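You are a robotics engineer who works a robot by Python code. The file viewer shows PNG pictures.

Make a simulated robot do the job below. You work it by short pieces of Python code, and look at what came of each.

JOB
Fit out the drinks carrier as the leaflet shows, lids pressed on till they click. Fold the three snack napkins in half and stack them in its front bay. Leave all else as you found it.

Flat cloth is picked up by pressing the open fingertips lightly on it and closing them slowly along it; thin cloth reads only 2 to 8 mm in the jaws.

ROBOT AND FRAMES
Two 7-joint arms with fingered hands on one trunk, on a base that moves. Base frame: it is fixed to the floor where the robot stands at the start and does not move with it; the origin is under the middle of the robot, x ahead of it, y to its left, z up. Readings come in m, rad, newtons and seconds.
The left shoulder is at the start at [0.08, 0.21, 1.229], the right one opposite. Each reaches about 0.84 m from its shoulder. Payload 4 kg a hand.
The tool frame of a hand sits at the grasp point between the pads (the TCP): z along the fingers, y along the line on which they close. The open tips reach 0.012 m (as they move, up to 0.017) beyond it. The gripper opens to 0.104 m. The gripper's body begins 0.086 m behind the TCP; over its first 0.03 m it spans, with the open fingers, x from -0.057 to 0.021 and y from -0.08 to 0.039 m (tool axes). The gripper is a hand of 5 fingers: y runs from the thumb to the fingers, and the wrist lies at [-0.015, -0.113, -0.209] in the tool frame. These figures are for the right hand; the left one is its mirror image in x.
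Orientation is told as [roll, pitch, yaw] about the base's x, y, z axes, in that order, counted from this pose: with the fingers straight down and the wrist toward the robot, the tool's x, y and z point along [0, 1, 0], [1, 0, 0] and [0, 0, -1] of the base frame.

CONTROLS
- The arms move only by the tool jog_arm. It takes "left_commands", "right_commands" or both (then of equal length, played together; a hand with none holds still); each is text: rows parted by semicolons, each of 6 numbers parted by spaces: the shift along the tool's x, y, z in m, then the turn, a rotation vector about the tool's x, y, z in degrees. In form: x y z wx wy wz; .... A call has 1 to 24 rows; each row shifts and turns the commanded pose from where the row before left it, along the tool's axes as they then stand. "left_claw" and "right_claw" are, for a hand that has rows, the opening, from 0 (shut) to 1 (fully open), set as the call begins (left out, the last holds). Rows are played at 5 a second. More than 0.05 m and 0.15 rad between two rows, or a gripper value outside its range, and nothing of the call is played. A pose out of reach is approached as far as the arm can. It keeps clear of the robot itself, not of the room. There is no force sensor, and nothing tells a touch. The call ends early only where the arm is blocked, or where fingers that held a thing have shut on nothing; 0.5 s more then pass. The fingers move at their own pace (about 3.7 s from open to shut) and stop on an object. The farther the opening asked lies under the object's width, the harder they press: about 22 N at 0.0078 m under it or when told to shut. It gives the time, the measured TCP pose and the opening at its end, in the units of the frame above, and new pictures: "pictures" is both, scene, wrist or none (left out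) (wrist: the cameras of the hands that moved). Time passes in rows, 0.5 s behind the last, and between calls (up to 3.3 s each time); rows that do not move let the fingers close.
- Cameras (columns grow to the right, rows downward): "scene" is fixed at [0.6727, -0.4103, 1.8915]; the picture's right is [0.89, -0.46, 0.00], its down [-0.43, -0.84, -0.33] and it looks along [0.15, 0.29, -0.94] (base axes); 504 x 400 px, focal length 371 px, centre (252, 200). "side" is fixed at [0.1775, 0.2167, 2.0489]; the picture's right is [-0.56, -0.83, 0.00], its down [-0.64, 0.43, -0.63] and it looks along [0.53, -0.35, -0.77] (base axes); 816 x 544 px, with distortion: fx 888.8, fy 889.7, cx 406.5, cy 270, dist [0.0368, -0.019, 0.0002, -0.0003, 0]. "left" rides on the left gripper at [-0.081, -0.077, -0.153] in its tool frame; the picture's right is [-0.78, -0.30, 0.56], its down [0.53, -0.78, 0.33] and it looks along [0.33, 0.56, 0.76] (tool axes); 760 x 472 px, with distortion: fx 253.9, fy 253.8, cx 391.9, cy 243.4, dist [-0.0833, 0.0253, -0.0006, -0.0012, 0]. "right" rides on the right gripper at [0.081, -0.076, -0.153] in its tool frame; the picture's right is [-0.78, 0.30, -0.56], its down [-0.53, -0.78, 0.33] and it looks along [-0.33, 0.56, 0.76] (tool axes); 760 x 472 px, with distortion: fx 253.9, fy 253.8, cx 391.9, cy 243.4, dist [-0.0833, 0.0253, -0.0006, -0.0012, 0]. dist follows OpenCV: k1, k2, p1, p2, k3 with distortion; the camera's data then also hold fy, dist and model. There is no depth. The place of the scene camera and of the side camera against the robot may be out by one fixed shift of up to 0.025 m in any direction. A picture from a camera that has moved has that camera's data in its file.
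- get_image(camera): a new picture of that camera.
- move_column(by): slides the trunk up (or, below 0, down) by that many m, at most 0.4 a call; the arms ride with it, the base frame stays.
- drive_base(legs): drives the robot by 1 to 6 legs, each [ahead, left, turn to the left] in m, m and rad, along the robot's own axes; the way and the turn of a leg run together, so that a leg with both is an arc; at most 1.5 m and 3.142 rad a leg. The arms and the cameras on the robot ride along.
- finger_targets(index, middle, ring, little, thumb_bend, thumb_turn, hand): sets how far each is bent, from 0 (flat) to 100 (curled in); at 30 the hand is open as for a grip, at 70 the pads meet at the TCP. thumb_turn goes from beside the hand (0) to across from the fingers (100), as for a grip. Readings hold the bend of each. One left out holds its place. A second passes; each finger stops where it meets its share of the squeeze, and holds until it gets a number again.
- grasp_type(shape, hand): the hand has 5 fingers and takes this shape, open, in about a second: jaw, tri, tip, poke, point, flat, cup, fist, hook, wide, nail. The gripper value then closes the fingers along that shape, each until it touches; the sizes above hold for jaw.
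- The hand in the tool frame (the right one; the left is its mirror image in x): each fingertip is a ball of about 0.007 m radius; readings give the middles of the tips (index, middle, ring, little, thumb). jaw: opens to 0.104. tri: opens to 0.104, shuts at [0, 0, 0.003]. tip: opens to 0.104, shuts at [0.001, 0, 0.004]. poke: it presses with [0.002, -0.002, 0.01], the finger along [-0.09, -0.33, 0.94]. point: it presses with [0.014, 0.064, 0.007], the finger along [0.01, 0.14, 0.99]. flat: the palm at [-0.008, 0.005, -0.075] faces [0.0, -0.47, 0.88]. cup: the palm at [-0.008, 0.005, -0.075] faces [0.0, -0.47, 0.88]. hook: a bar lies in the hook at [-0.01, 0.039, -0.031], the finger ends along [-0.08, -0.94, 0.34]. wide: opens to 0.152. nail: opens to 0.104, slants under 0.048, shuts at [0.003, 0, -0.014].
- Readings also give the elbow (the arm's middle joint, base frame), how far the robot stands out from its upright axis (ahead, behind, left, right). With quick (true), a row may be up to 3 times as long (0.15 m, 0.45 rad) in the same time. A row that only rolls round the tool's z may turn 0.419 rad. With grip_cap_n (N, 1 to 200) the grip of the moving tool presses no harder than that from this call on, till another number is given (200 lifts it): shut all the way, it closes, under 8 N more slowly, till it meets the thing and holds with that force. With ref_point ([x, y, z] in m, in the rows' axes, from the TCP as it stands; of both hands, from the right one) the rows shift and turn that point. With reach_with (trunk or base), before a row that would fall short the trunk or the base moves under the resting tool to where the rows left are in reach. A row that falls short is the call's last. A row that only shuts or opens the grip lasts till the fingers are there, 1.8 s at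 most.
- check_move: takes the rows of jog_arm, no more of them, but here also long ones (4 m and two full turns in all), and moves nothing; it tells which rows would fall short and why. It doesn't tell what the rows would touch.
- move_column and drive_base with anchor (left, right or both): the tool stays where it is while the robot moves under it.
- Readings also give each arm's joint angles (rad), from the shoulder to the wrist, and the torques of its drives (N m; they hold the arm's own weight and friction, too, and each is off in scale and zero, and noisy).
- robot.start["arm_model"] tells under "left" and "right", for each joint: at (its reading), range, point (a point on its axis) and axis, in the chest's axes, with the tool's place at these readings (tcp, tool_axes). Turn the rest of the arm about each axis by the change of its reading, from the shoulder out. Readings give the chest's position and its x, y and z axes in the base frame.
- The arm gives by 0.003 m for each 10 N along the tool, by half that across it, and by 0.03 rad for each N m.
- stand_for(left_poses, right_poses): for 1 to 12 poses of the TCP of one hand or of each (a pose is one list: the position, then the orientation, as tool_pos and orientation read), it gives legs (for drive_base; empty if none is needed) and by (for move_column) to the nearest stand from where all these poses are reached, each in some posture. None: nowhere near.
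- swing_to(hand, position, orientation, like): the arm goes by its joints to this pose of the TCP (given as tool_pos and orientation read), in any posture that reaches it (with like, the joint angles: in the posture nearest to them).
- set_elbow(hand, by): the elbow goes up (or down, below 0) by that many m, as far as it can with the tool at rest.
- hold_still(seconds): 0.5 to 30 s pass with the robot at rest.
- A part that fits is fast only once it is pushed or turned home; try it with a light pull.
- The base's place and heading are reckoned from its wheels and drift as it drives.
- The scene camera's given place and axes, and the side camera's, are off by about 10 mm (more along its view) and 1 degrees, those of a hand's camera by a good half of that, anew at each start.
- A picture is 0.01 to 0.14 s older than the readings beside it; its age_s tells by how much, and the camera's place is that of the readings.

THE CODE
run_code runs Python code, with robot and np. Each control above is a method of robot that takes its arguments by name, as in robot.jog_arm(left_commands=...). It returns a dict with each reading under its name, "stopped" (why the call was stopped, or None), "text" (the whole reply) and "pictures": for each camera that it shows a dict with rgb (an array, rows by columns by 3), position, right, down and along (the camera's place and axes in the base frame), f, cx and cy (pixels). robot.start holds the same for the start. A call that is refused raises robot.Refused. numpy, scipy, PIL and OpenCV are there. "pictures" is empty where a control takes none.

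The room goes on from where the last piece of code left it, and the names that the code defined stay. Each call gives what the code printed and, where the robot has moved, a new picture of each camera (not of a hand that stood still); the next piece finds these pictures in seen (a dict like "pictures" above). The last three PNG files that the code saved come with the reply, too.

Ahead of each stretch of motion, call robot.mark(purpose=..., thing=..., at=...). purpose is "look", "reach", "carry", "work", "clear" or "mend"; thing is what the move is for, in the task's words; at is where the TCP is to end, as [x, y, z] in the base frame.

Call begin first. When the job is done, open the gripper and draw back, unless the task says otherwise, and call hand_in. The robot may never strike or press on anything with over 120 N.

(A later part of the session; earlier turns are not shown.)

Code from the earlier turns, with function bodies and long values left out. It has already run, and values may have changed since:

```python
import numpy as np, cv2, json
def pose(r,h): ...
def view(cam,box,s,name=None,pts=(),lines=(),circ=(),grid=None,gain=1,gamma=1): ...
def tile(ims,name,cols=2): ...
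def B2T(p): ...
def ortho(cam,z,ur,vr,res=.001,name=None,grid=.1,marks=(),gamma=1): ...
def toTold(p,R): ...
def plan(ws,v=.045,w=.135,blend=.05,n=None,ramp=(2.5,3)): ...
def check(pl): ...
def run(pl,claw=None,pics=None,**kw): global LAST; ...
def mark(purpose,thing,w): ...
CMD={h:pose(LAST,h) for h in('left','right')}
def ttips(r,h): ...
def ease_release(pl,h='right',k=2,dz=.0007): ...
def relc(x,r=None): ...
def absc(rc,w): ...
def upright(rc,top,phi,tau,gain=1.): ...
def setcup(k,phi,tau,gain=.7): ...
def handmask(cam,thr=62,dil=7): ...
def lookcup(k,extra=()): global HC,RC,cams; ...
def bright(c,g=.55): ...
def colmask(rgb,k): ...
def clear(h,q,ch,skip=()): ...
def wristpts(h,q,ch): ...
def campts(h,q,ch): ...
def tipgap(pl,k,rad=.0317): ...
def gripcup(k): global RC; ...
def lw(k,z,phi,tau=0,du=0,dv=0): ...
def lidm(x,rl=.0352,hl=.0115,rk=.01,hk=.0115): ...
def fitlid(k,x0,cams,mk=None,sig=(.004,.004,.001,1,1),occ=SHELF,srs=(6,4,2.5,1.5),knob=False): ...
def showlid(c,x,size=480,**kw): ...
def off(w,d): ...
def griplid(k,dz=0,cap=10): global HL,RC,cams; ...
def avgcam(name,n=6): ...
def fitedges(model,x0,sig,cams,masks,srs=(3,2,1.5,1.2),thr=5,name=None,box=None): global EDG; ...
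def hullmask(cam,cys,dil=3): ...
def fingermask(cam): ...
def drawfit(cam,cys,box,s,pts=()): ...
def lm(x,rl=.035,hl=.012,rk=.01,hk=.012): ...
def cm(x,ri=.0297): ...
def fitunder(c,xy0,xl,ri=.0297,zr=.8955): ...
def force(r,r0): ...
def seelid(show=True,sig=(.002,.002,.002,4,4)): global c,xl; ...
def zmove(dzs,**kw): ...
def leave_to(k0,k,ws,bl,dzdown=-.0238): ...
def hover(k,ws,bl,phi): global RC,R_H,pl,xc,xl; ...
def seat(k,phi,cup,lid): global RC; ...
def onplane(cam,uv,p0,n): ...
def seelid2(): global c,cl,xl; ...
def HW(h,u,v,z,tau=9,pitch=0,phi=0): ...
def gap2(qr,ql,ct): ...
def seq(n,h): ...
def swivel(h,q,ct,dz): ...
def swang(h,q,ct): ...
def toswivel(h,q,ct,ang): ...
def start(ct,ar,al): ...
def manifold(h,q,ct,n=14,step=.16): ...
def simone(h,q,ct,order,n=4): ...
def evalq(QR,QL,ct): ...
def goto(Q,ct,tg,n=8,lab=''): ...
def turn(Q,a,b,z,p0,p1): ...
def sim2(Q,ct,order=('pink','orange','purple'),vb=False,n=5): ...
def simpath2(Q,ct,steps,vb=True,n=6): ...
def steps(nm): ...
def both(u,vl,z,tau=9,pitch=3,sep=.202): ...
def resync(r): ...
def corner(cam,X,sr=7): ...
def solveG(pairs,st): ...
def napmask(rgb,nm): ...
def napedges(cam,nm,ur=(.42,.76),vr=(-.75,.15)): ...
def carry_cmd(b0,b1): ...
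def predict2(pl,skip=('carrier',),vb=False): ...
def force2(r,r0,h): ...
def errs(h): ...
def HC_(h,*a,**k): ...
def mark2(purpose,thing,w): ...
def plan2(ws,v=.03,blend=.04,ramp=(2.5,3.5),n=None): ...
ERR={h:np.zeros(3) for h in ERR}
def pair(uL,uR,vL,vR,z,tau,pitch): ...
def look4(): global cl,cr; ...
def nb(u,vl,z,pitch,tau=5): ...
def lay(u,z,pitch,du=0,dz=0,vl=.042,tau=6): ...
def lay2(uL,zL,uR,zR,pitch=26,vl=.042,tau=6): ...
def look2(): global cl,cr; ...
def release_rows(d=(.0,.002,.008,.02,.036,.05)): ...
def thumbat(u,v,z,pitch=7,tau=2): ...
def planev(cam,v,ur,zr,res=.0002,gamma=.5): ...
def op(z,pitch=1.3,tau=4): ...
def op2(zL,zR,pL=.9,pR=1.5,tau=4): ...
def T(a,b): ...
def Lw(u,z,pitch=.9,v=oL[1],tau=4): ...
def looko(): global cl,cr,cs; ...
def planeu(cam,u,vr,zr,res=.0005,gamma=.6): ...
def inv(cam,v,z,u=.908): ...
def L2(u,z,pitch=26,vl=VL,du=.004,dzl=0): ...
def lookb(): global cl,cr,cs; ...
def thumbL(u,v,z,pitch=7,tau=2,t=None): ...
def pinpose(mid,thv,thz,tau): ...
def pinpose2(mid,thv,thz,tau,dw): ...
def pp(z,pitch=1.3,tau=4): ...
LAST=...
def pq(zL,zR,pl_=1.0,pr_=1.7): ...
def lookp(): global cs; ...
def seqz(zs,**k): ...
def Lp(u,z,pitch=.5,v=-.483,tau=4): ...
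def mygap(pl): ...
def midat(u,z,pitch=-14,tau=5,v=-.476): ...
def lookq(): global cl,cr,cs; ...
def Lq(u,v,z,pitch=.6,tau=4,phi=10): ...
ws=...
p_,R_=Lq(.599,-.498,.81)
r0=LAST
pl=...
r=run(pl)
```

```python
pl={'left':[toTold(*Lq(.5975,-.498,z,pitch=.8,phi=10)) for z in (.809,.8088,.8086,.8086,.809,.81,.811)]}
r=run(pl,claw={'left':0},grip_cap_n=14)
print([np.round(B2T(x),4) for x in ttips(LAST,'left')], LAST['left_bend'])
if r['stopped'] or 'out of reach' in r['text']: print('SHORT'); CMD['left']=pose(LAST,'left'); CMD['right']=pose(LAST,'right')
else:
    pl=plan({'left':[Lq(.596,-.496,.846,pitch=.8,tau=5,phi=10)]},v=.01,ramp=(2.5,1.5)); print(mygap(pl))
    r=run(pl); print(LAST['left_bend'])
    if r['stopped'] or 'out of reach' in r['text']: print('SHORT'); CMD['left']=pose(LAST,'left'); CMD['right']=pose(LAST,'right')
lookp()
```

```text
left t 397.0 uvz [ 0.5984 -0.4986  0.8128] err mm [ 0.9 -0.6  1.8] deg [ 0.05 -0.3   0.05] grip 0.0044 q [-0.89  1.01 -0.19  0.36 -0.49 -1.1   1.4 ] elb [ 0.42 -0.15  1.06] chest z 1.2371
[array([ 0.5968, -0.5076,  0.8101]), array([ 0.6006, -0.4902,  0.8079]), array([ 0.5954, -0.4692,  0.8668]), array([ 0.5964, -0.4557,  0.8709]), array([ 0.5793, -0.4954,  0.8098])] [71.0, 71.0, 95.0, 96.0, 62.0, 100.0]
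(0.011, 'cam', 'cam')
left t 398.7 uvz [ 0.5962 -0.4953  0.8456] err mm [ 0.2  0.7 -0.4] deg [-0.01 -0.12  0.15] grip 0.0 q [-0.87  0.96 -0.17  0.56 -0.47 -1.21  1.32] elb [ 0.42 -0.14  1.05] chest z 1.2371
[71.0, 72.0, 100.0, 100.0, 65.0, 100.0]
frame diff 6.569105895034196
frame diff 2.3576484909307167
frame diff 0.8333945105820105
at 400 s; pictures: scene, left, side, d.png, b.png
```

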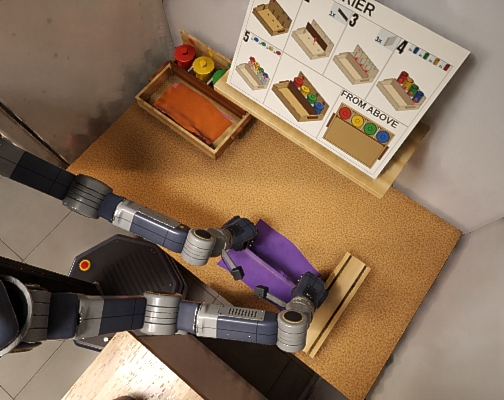

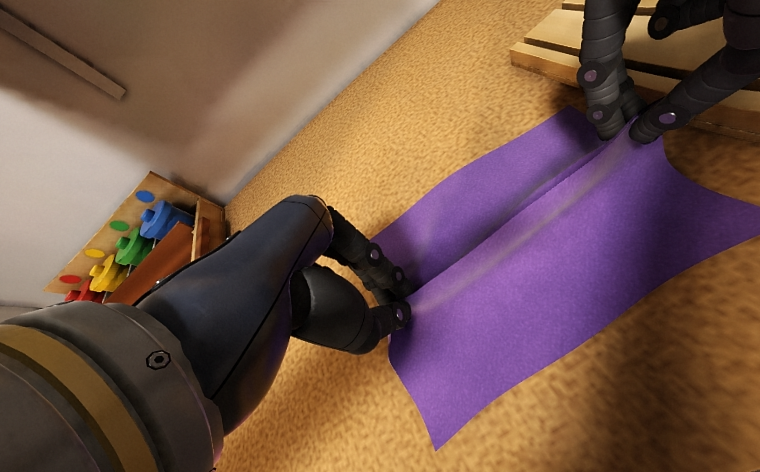

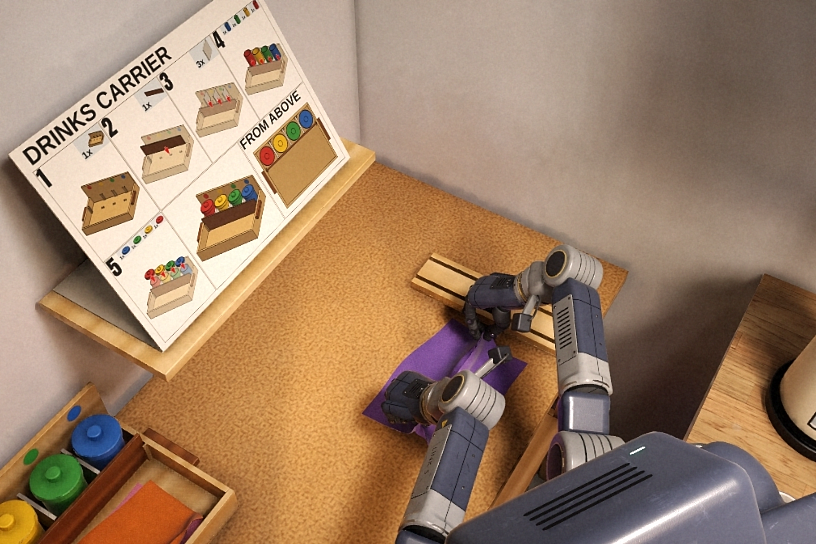

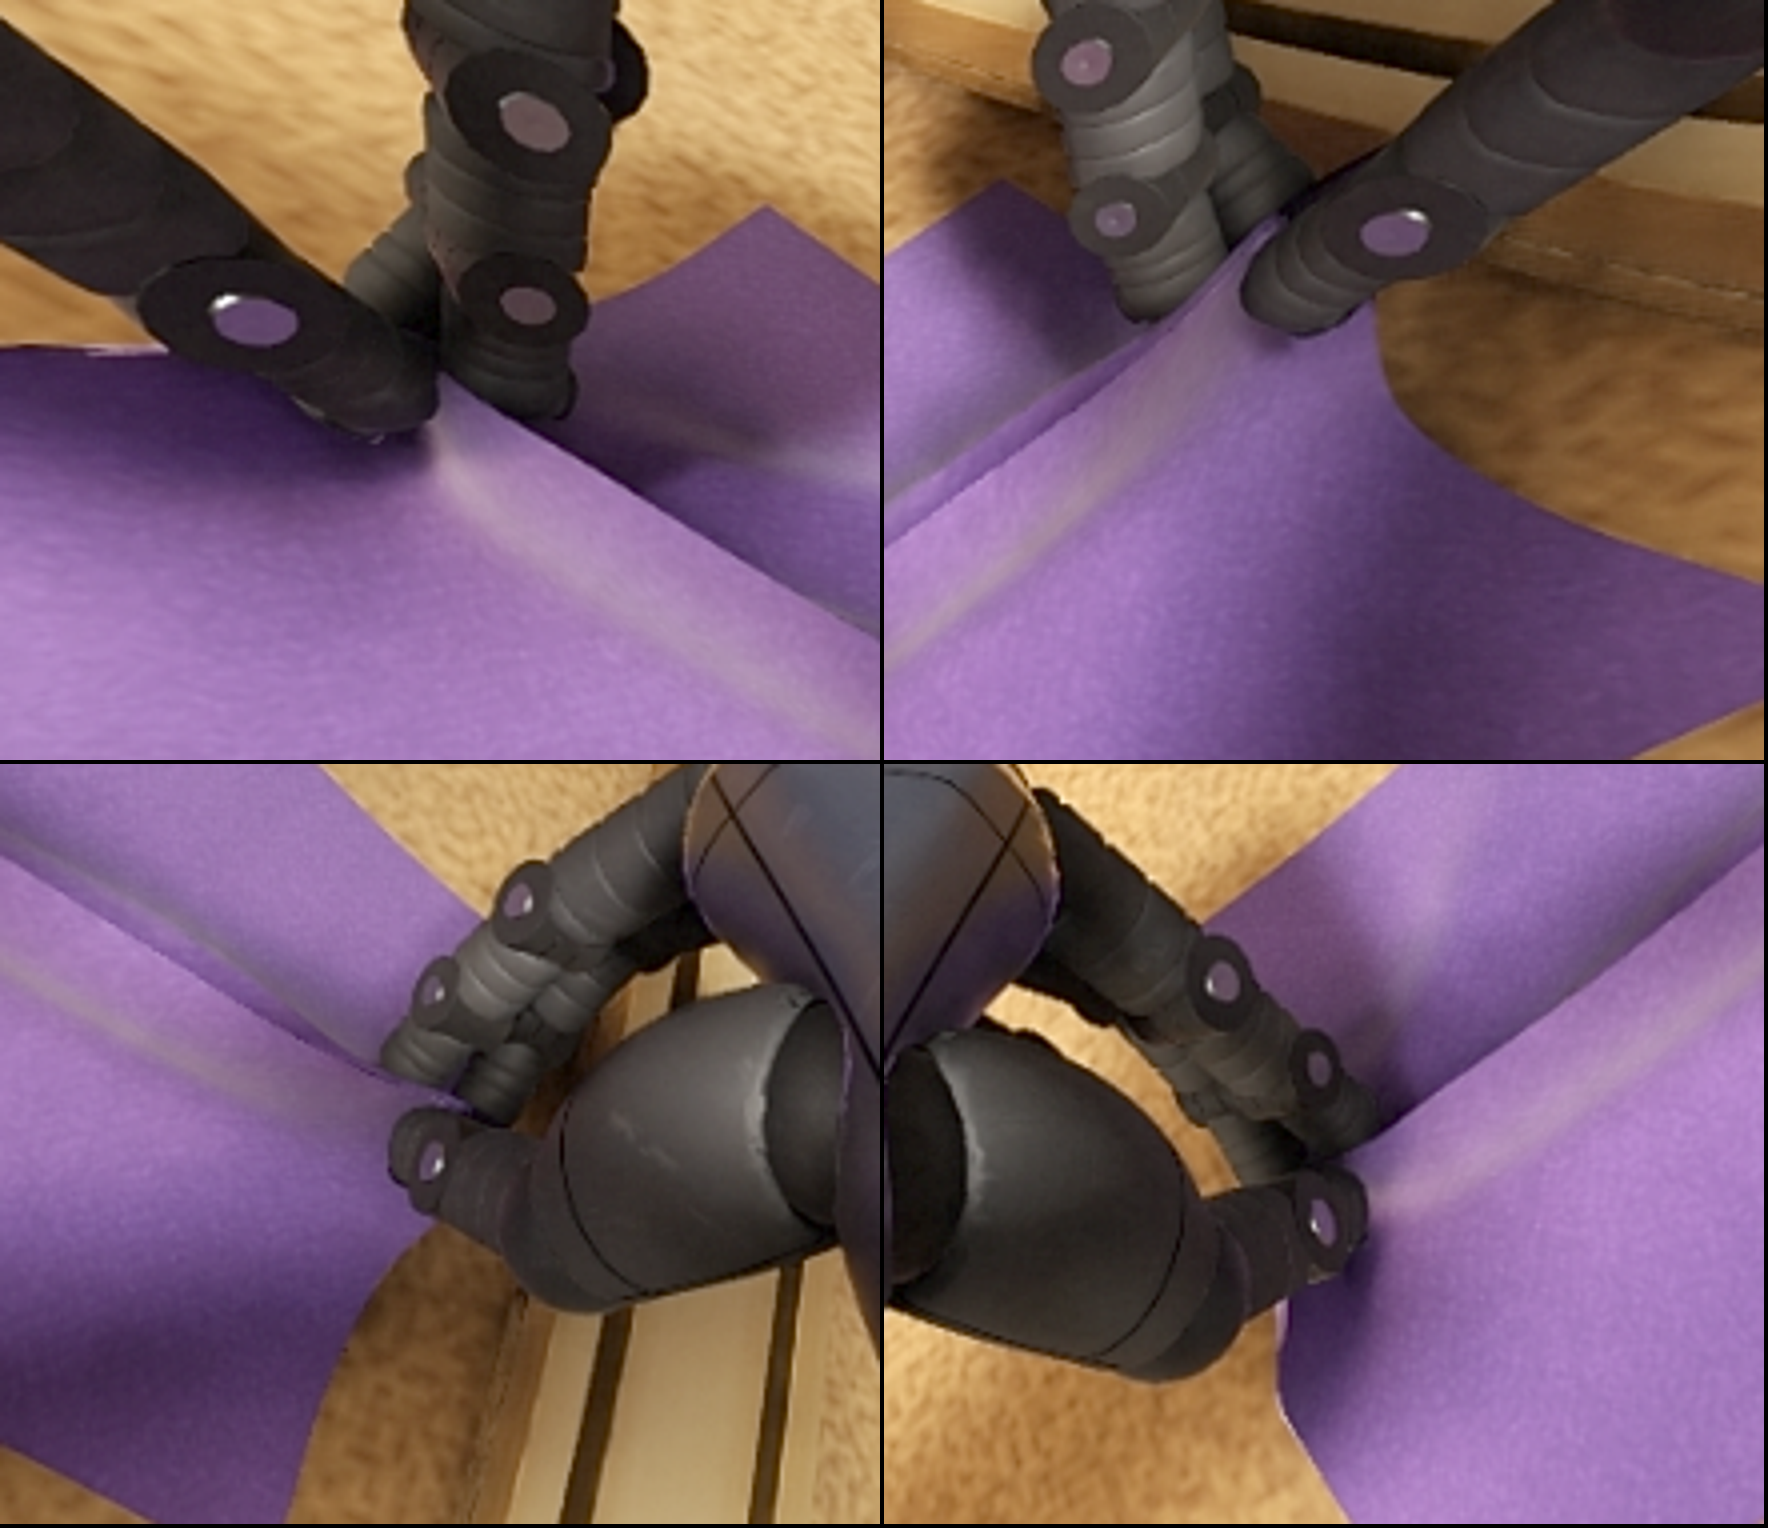

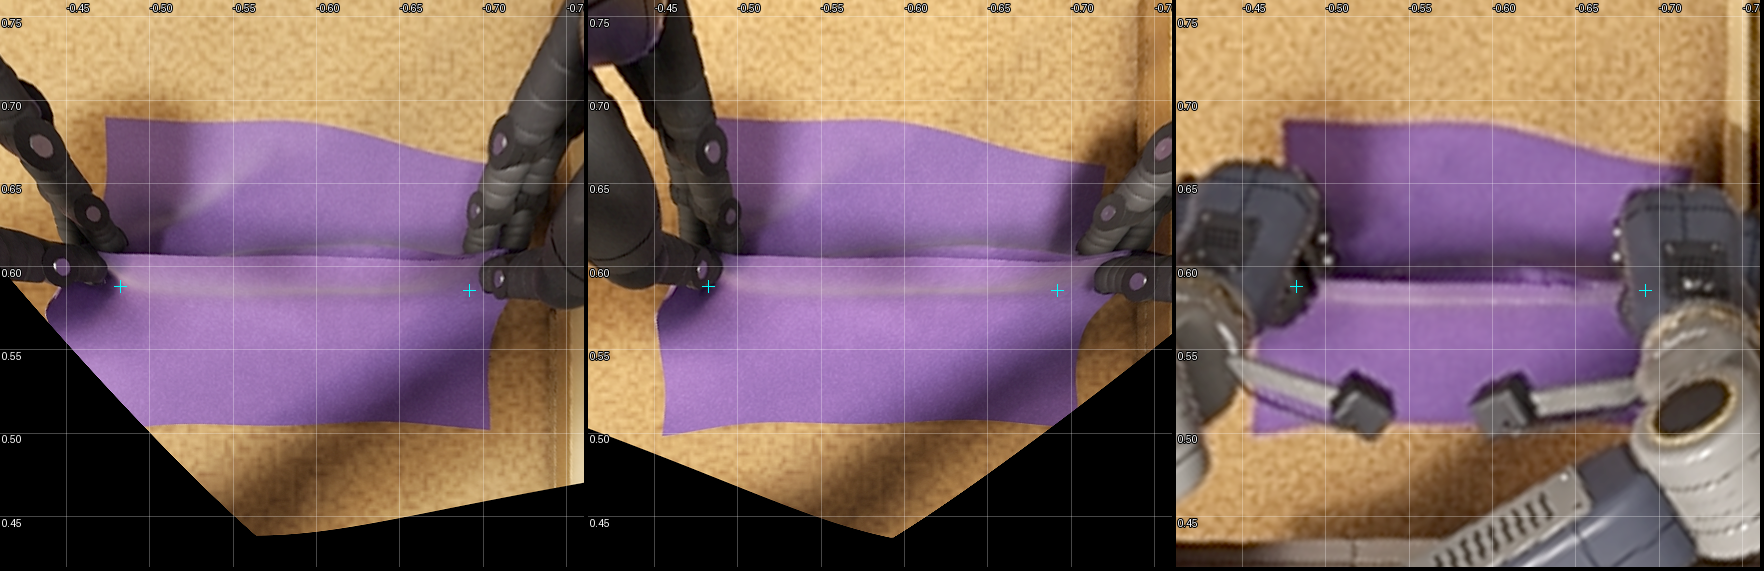

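```python
for h in ERR: ERR[h]=errs(h)
SP=.1958
def P2(u,vl,z,pitch,tl=6,tr=6,phi=9,du=.007,dzl=0): return {'left':HW('left',u+du,vl,z+dzl,tl,pitch,phi),'right':HW('right',u,vl-SP,z,tr,pitch)}
mark('carry','purple napkin',HW('right',.808,.022-SP,.858,6,26))
pl=plan2([P2(.587,-.495,.895,2,5.5,5,10,.009)],v=.016,ramp=(2,2)); predict2(pl); g=mygap(pl); print(g)
if g[0]>0:
    r=run(pl)
    if r['stopped'] or 'out of reach' in r['text']: print('SHORT'); CMD['left']=pose(LAST,'left'); CMD['right']=pose(LAST,'right')
for h in ('left','right'): print(h,[np.round(B2T(x),4) for x in ttips(LAST,h)][:2],np.round(B2T(ttips(LAST,h)[4]),4))
cr,cl,cs=avgcam('right',4),avgcam('left',4),avgcam('scene',2)
tile([ortho(c,.801,(.46,.72),(-.76,-.42),res=.00055,grid=.02,gamma=.7) for c in (cr,cl,cs)],'b.png',cols=3)
```

```text
left rows 6 dmax 0.567 q [-0.87  0.98 -0.17  0.69 -0.46 -1.32  1.26] elb [ 0.42 -0.15  1.05] (0.107, 'palm', 'table', 0)
right rows 6 dmax 0.524 q [ 0.47  0.82  0.25  0.97  0.44 -1.48 -0.99] elb [ 0.33 -0.47  1.02] (0.067, 'elbow', 'counter', 0)
ikerr 0.0 gap (0.014, 'cam', 'cam', 0) cams 0.022
(0.014, 'cam', 'cam')
left t 401.6 uvz [ 0.5958 -0.4954  0.8961] err mm [-0.   0.3  0.7] deg [ 0.   -0.01 -0.09] grip 0.0 q [-0.87  0.96 -0.17  0.72 -0.46 -1.34  1.25] elb [ 0.42 -0.14  1.05] chest z 1.2371
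right t 401.6 uvz [ 0.5875 -0.6908  0.8949] err mm [0.5 0.1 0. ] deg [ 0.1  -0.13 -0.09] grip 0.0033 q [ 0.47  0.81  0.25  1.    0.44 -1.49 -0.98] elb [ 0.32 -0.46  1.02] chest z 1.2371
left [array([ 0.5921, -0.5055,  0.8941]), array([ 0.5958, -0.4891,  0.8915])] [ 0.5808 -0.4945  0.8932]
right [array([ 0.5915, -0.6815,  0.8917]), array([ 0.5933, -0.6981,  0.8907])] [ 0.5776 -0.6894  0.8929]
frame diff 15.206857716324711
frame diff 6.8586780776092775
frame diff 0.8637516534391534
at 402 s; pictures: scene, right, left, side, b.png
```

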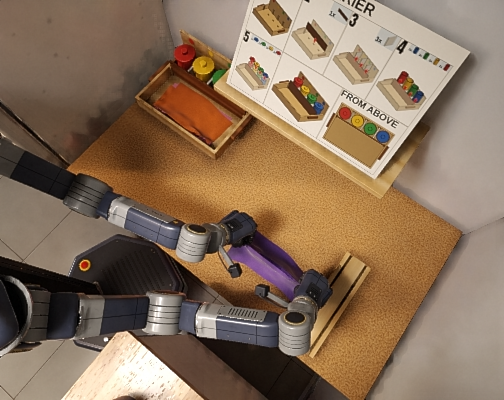

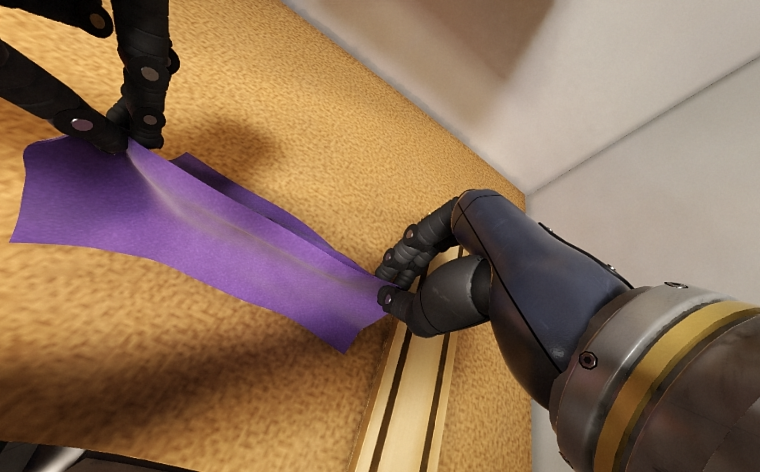

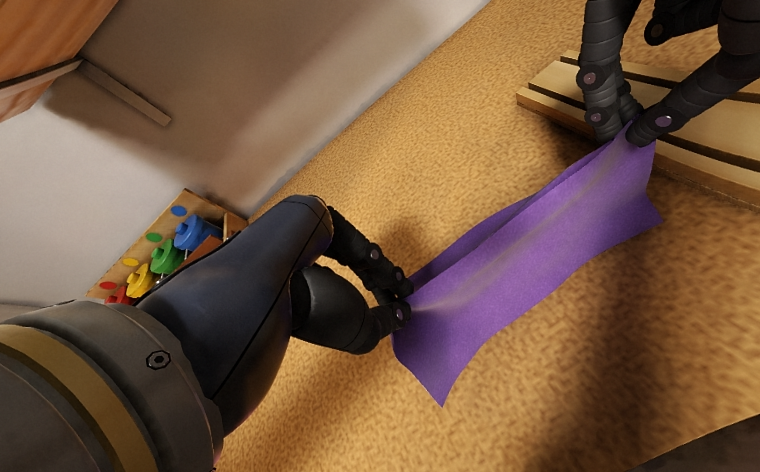

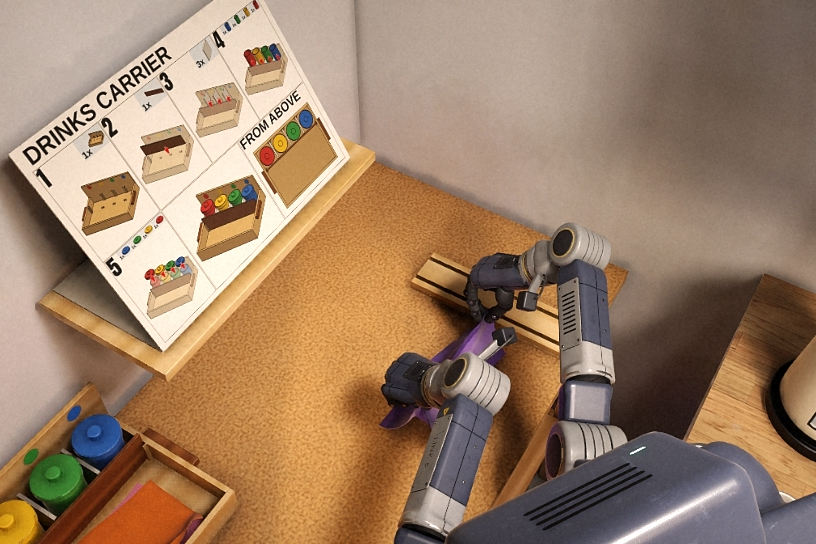

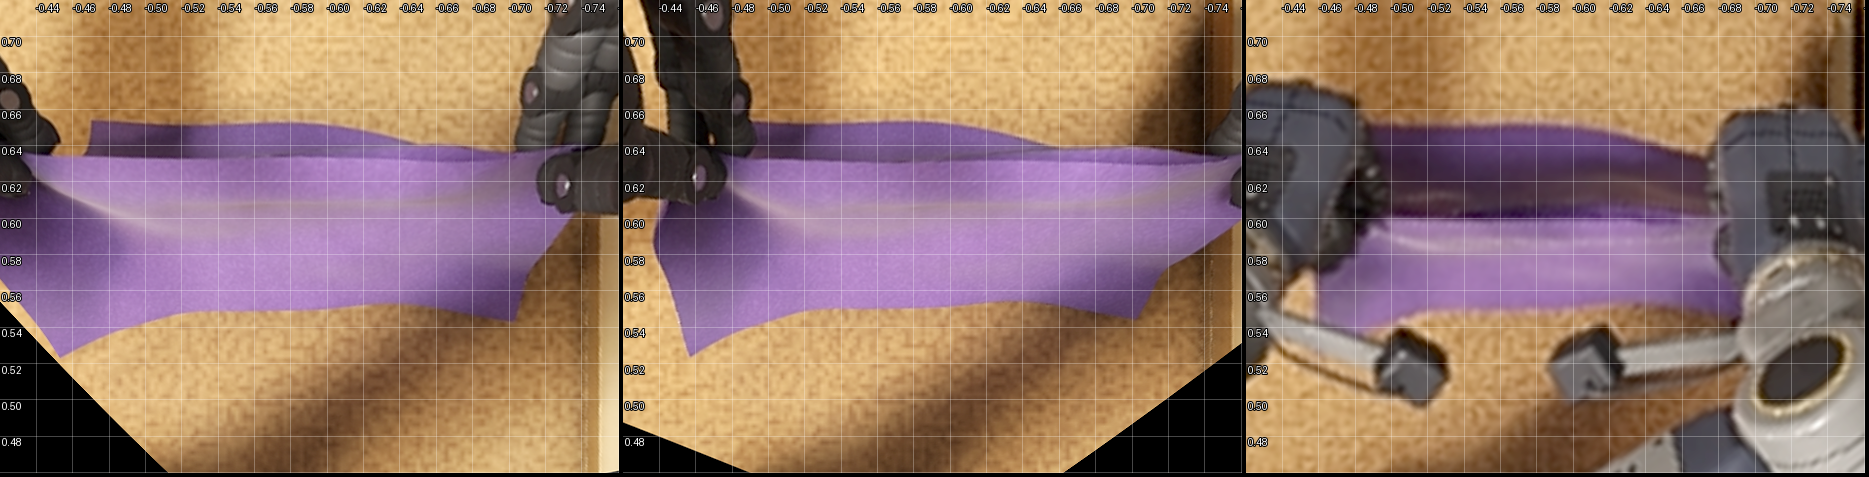

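```python
VL=.022
ws=[P2(.595,-.49,.945,5,6,5.5,10,.009),P2(.65,-.41,.965,10,6.5,6.5,9),P2(.695,-.2,.975,14,7,7,8),P2(.725,-.02,.985,18,7,7,7),P2(.80,VL,.986,23,7,7,7),P2(.862,VL,.972,26,7,7,7),P2(.902,VL,.955,28,7,7,7)]
pl=plan2(ws,v=.036,blend=.06,ramp=(4,7)); predict2(pl,vb=True); print(mygap(pl)); check(pl)
```

```text
0 [ 0.597 -0.495  0.9  ] [ 0.588 -0.69   0.899] 0.1954
1 [ 0.599 -0.493  0.912] [ 0.59  -0.688  0.912] 0.1954
2 [ 0.606 -0.485  0.932] [ 0.597 -0.681  0.931] 0.1954
3 [ 0.62  -0.466  0.95 ] [ 0.612 -0.661  0.949] 0.1953
4 [ 0.638 -0.438  0.958] [ 0.631 -0.633  0.958] 0.1953
5 [ 0.653 -0.407  0.964] [ 0.646 -0.602  0.963] 0.1953
6 [ 0.664 -0.373  0.967] [ 0.657 -0.569  0.966] 0.1953
7 [ 0.672 -0.339  0.969] [ 0.665 -0.535  0.968] 0.1953
8 [ 0.679 -0.305  0.97 ] [ 0.673 -0.5    0.97 ] 0.1953
9 [ 0.687 -0.271  0.972] [ 0.68  -0.466  0.972] 0.1953
10 [ 0.694 -0.236  0.974] [ 0.687 -0.432  0.973] 0.1953
11 [ 0.701 -0.202  0.975] [ 0.694 -0.397  0.975] 0.1953
12 [ 0.707 -0.168  0.977] [ 0.7   -0.363  0.977] 0.1953
13 [ 0.713 -0.133  0.979] [ 0.706 -0.328  0.979] 0.1953
14 [ 0.719 -0.098  0.981] [ 0.712 -0.294  0.981] 0.1953
15 [ 0.725 -0.064  0.983] [ 0.718 -0.259  0.982] 0.1953
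16 [ 0.738 -0.031  0.985] [ 0.731 -0.227  0.984] 0.1953
17 [ 0.761 -0.005  0.986] [ 0.754 -0.2    0.985] 0.1953
18 [0.792 0.011 0.985] [ 0.785 -0.184  0.985] 0.1953
19 [0.823 0.02  0.982] [ 0.816 -0.175  0.982] 0.1953
20 [0.85  0.021 0.976] [ 0.843 -0.174  0.976] 0.1953
21 [0.871 0.021 0.97 ] [ 0.865 -0.174  0.969] 0.1953
22 [0.888 0.021 0.964] [ 0.881 -0.174  0.963] 0.1953
23 [0.9   0.021 0.959] [ 0.893 -0.174  0.959] 0.1953
24 [0.907 0.021 0.956] [ 0.9   -0.174  0.956] 0.1953
25 [0.909 0.021 0.955] [ 0.902 -0.174  0.955] 0.1953
left rows 26 dmax 0.55 q [ 0.18  0.44  0.26  1.52  0.22 -0.85 -0.21] elb [0.44 0.05 0.96] (0.061, 'elbow', 'cab', 16)
right rows 26 dmax 0.552 q [-0.57  0.95 -0.04  0.68 -0.29 -0.52  0.48] elb [ 0.41 -0.27  1.05] (0.025, 'palm', 'shelf', 20)
ikerr 0.0 gap (0.018, 'cam', 'cam', 22) cams 0.025
(0.018, 'cam', 'cam')
every row is in reach
left fingertips at the last pose, as now bent (base frame): [[0.817, 0.392, 0.953], [0.813, 0.409, 0.95], [0.771, 0.422, 1.008], [0.765, 0.433, 1.01], [0.804, 0.397, 0.946]]
right fingertips at the last pose, as now bent (base frame): [[0.892, 0.233, 0.954], [0.9, 0.216, 0.953], [0.871, 0.179, 1.007], [0.874, 0.166, 1.008], [0.883, 0.221, 0.948]]
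at 403 s; pictures: scene, side
```

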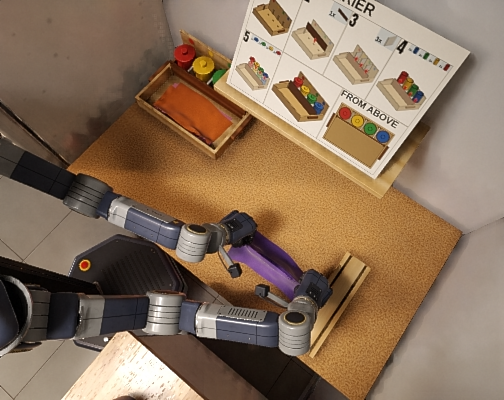

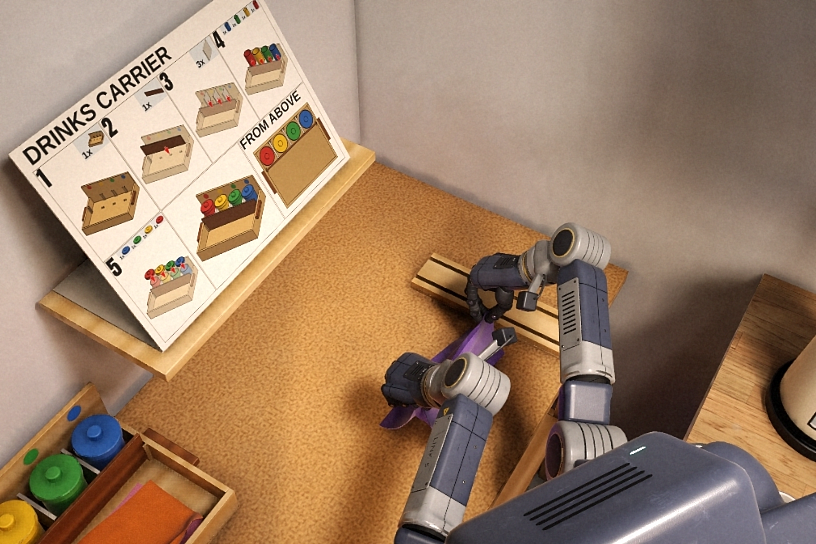

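```python
pl=plan2(ws,v=.036,blend=.06,ramp=(4,7),n=24); predict2(pl)
r=run(pl)
if r['stopped'] or 'out of reach' in r['text']: print('SHORT',r['text'][:900]); CMD['left']=pose(LAST,'left'); CMD['right']=pose(LAST,'right')
cr,cl,cs=avgcam('right',4),avgcam('left',4),avgcam('scene',2)
tile([planeu(c,.908,(-.25,.10),(.79,.98)) for c in (cr,cl,cs)],'a.png',cols=2)
for h in ('left','right'): print(h,[np.round(B2T(x),4) for x in ttips(LAST,h)][:2],np.round(B2T(ttips(LAST,h)[4]),4))
```

```text
left rows 24 dmax 0.549 q [ 0.18  0.44  0.26  1.52  0.22 -0.85 -0.21] elb [0.44 0.05 0.96] (0.061, 'elbow', 'cab', 14)
right rows 24 dmax 0.552 q [-0.57  0.95 -0.04  0.68 -0.29 -0.52  0.48] elb [ 0.41 -0.27  1.05] (0.024, 'palm', 'shelf', 19)
ikerr 0.0 gap (0.018, 'cam', 'cam', 20) cams 0.025
left t 409.3 uvz [0.9086 0.022  0.9548] err mm [-0.2  0.7 -0.6] deg [-0.08  0.16 -0.23] grip 0.0 q [ 0.18  0.43  0.27  1.54  0.22 -0.86 -0.22] elb [0.44 0.05 0.96] chest z 1.2373
right t 409.3 uvz [ 0.9022 -0.1735  0.9539] err mm [ 0.3  0.4 -1. ] deg [-0.2   0.11 -0.17] grip 0.0022 q [-0.57  0.93 -0.04  0.71 -0.29 -0.53  0.48] elb [ 0.41 -0.27  1.04] chest z 1.2373
frame diff 4.693776947665775
frame diff 6.240650089206066
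frame diff 0.825952380952381
left [array([0.9069, 0.0115, 0.9526]), array([0.9108, 0.0294, 0.9497])] [0.8973 0.02   0.9454]
right [array([ 0.9076, -0.1643,  0.9531]), array([ 0.9083, -0.1828,  0.9528])] [ 0.8943 -0.1715  0.948 ]
at 410 s; pictures: scene, right, left, side, a.png
```

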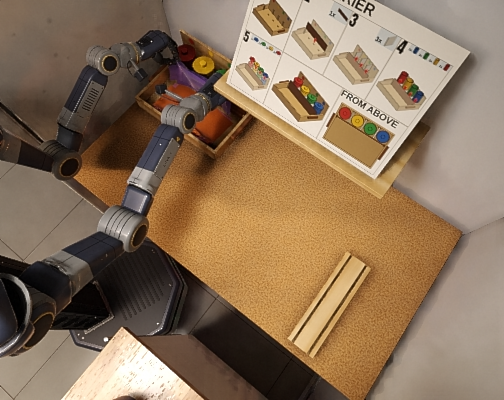

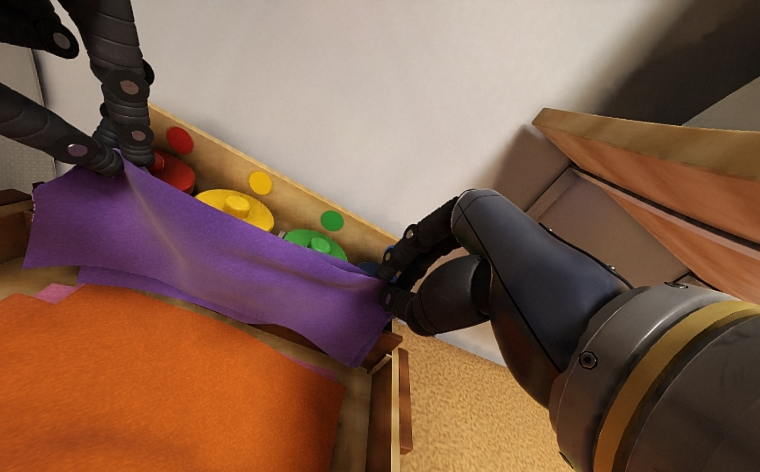

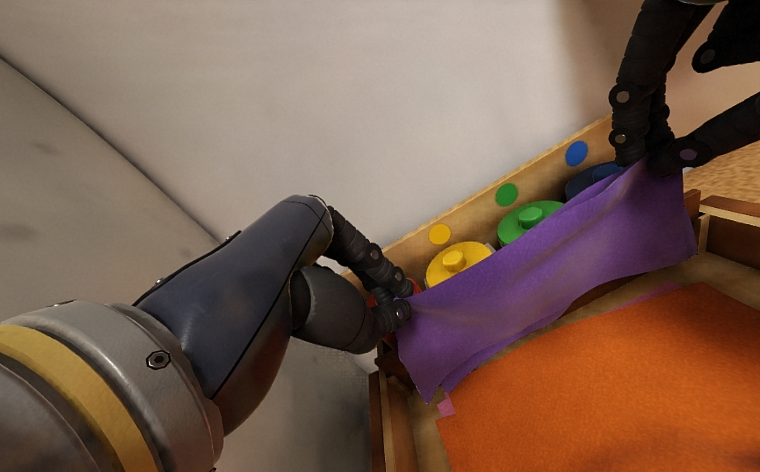

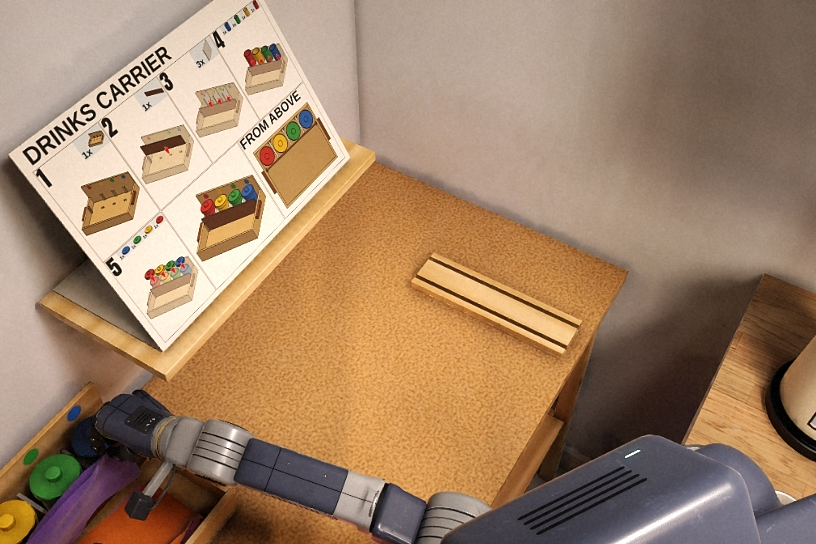

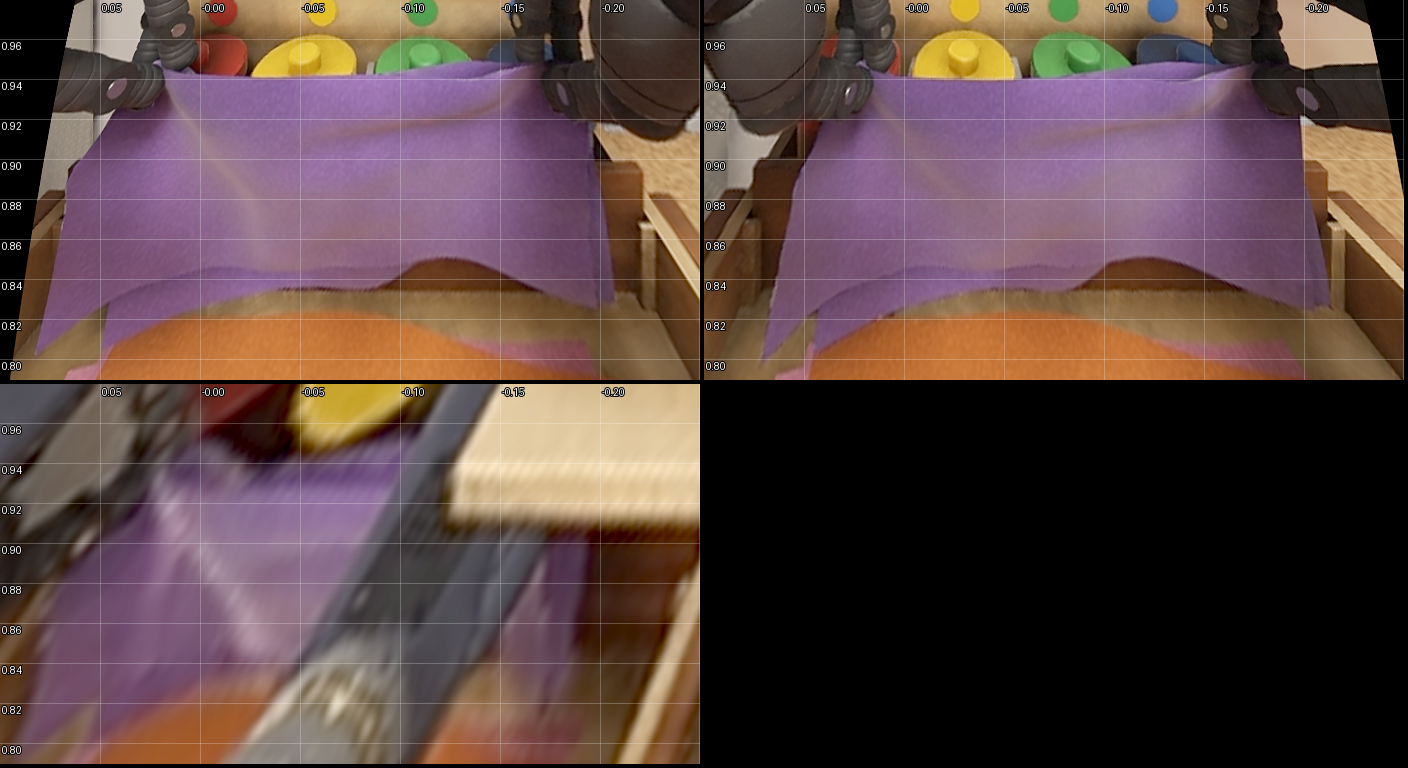

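```python
ws=[P2(.902,VL,.942,28,7,7,7),P2(.891,VL,.929,27.5,7,7,7),P2(.867,VL,.912,27,7,7,7),P2(.836,VL,.884,26.5,7,7,7),P2(.810,VL,.857,26,7,7,7)]
pl=plan2(ws,v=.016,blend=.015,ramp=(2,2.5)); predict2(pl); print(mygap(pl))
cr,cl,cs=avgcam('right',3),avgcam('left',3),avgcam('scene',2)
```

```text
left rows 11 dmax 0.41 q [ 0.13  0.05  0.26  1.65  0.29 -0.62 -0.21] elb [0.33 0.07 0.94] (0.058, 'elbow', 'cab', 6)
right rows 11 dmax 0.552 q [-0.61  0.56 -0.03  1.01 -0.36 -0.5   0.56] elb [ 0.33 -0.28  0.97] (0.038, 'link', 'shelf', 0)
ikerr 0.0 gap (0.018, 'cam', 'cam', 0) cams 0.025
(0.018, 'cam', 'cam')
frame diff 5.700269476657746
frame diff 2.9192034641688966
frame diff 0.8185962301587302
at 410 s; pictures: none, as the robot has not moved
```

```python
ws=[P2(.902,VL,.936,28,7,7,7),P2(.892,VL,.922,27.5,7,7,7),P2(.867,VL,.907,27,7,7,7),P2(.836,VL,.882,26.5,7,7,7),P2(.810,VL,.857,26,7,7,7)]
pl=plan2(ws,v=.016,blend=.015,ramp=(2,2.5)); predict2(pl); print(mygap(pl))
mark('carry','purple napkin',ws[-1]['right'])
r=run(pl); print(r['stopped'])
lookb()
```

```text
left rows 11 dmax 0.412 q [ 0.13  0.05  0.26  1.65  0.29 -0.62 -0.21] elb [0.33 0.07 0.94] (0.058, 'elbow', 'cab', 6)
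right rows 11 dmax 0.554 q [-0.61  0.56 -0.03  1.01 -0.36 -0.5   0.56] elb [ 0.33 -0.28  0.97] (0.038, 'link', 'shelf', 0)
ikerr 0.0 gap (0.018, 'cam', 'cam', 0) cams 0.025
(0.018, 'cam', 'cam')
left t 412.5 uvz [0.8165 0.0211 0.8571] err mm [-0.3 -0.2 -0.3] deg [-0.13 -0.27  0.06] grip 0.0 q [ 0.13  0.04  0.25  1.65  0.31 -0.61 -0.22] elb [0.33 0.07 0.94] chest z 1.2373
right t 412.5 uvz [ 0.8099 -0.1741  0.8563] err mm [-0.  -0.2 -0.6] deg [ 0.02  0.07 -0.07] grip 0.0022 q [-0.61  0.56 -0.03  1.01 -0.37 -0.51  0.56] elb [ 0.32 -0.28  0.97] chest z 1.2373
None
frame diff 2.194851137377342
frame diff 9.126261894142136
frame diff 0.8220601851851852
at 412 s; pictures: scene, right, left, side, a.png
```

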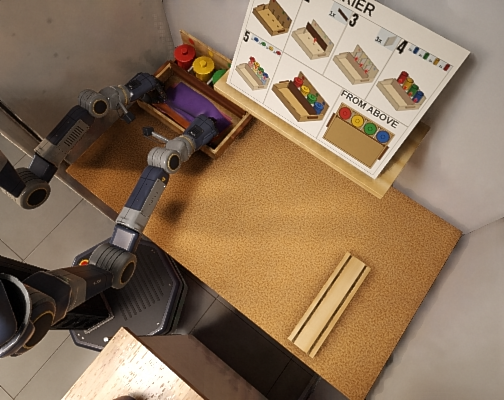

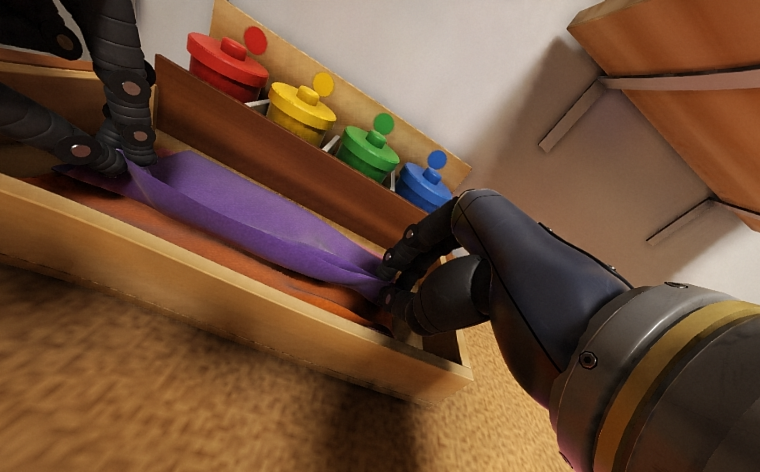

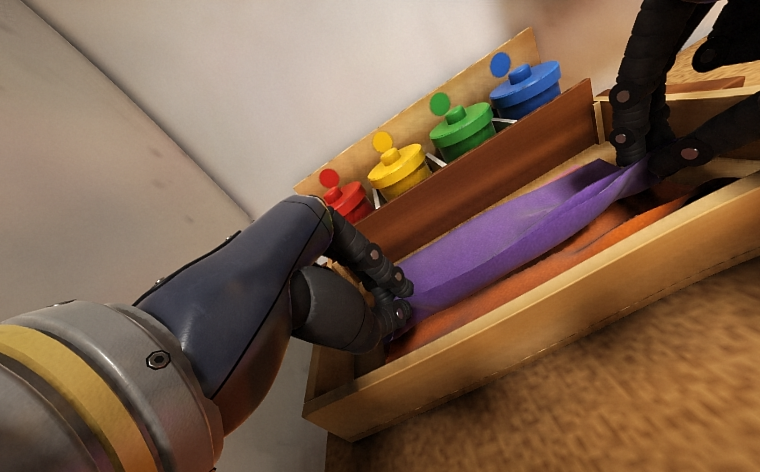

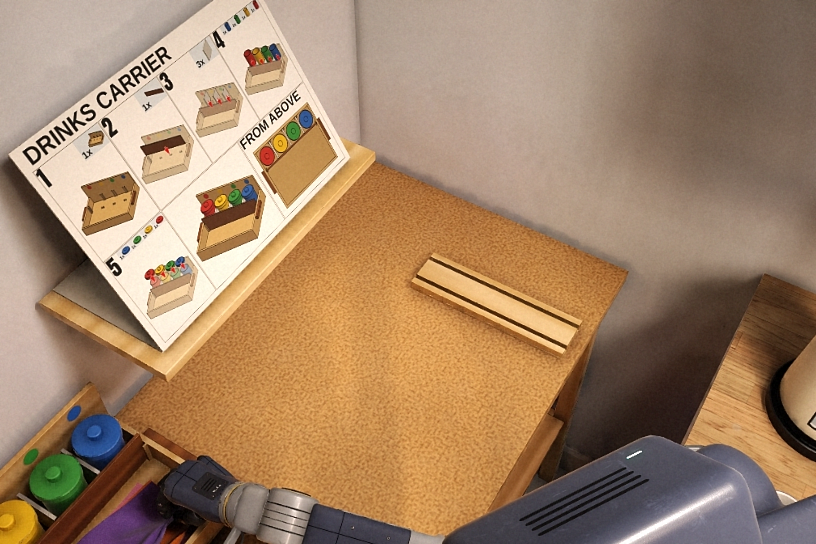

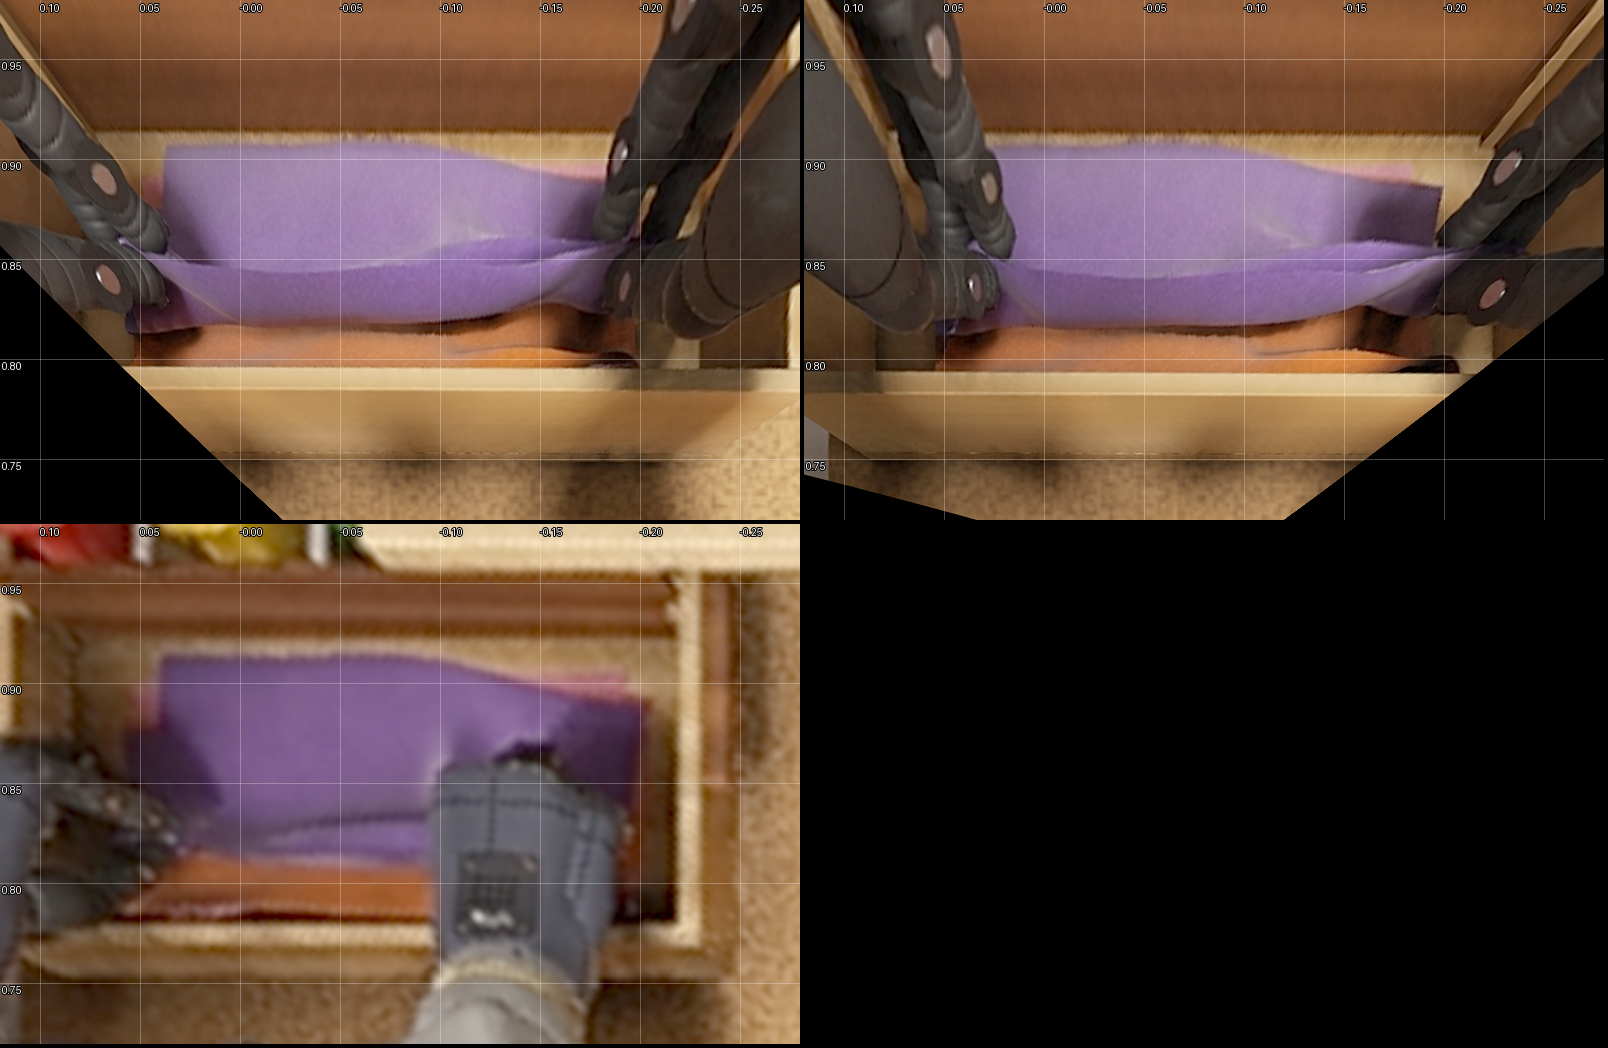

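```python
tile([view(cr,(30,110,430,370),3.6,gamma=.6,grid=20),view(cl,(370,120,740,380),3.6,gamma=.6,grid=20)],'b.png',cols=1)
```

```text
at 412 s; pictures: b.png
```

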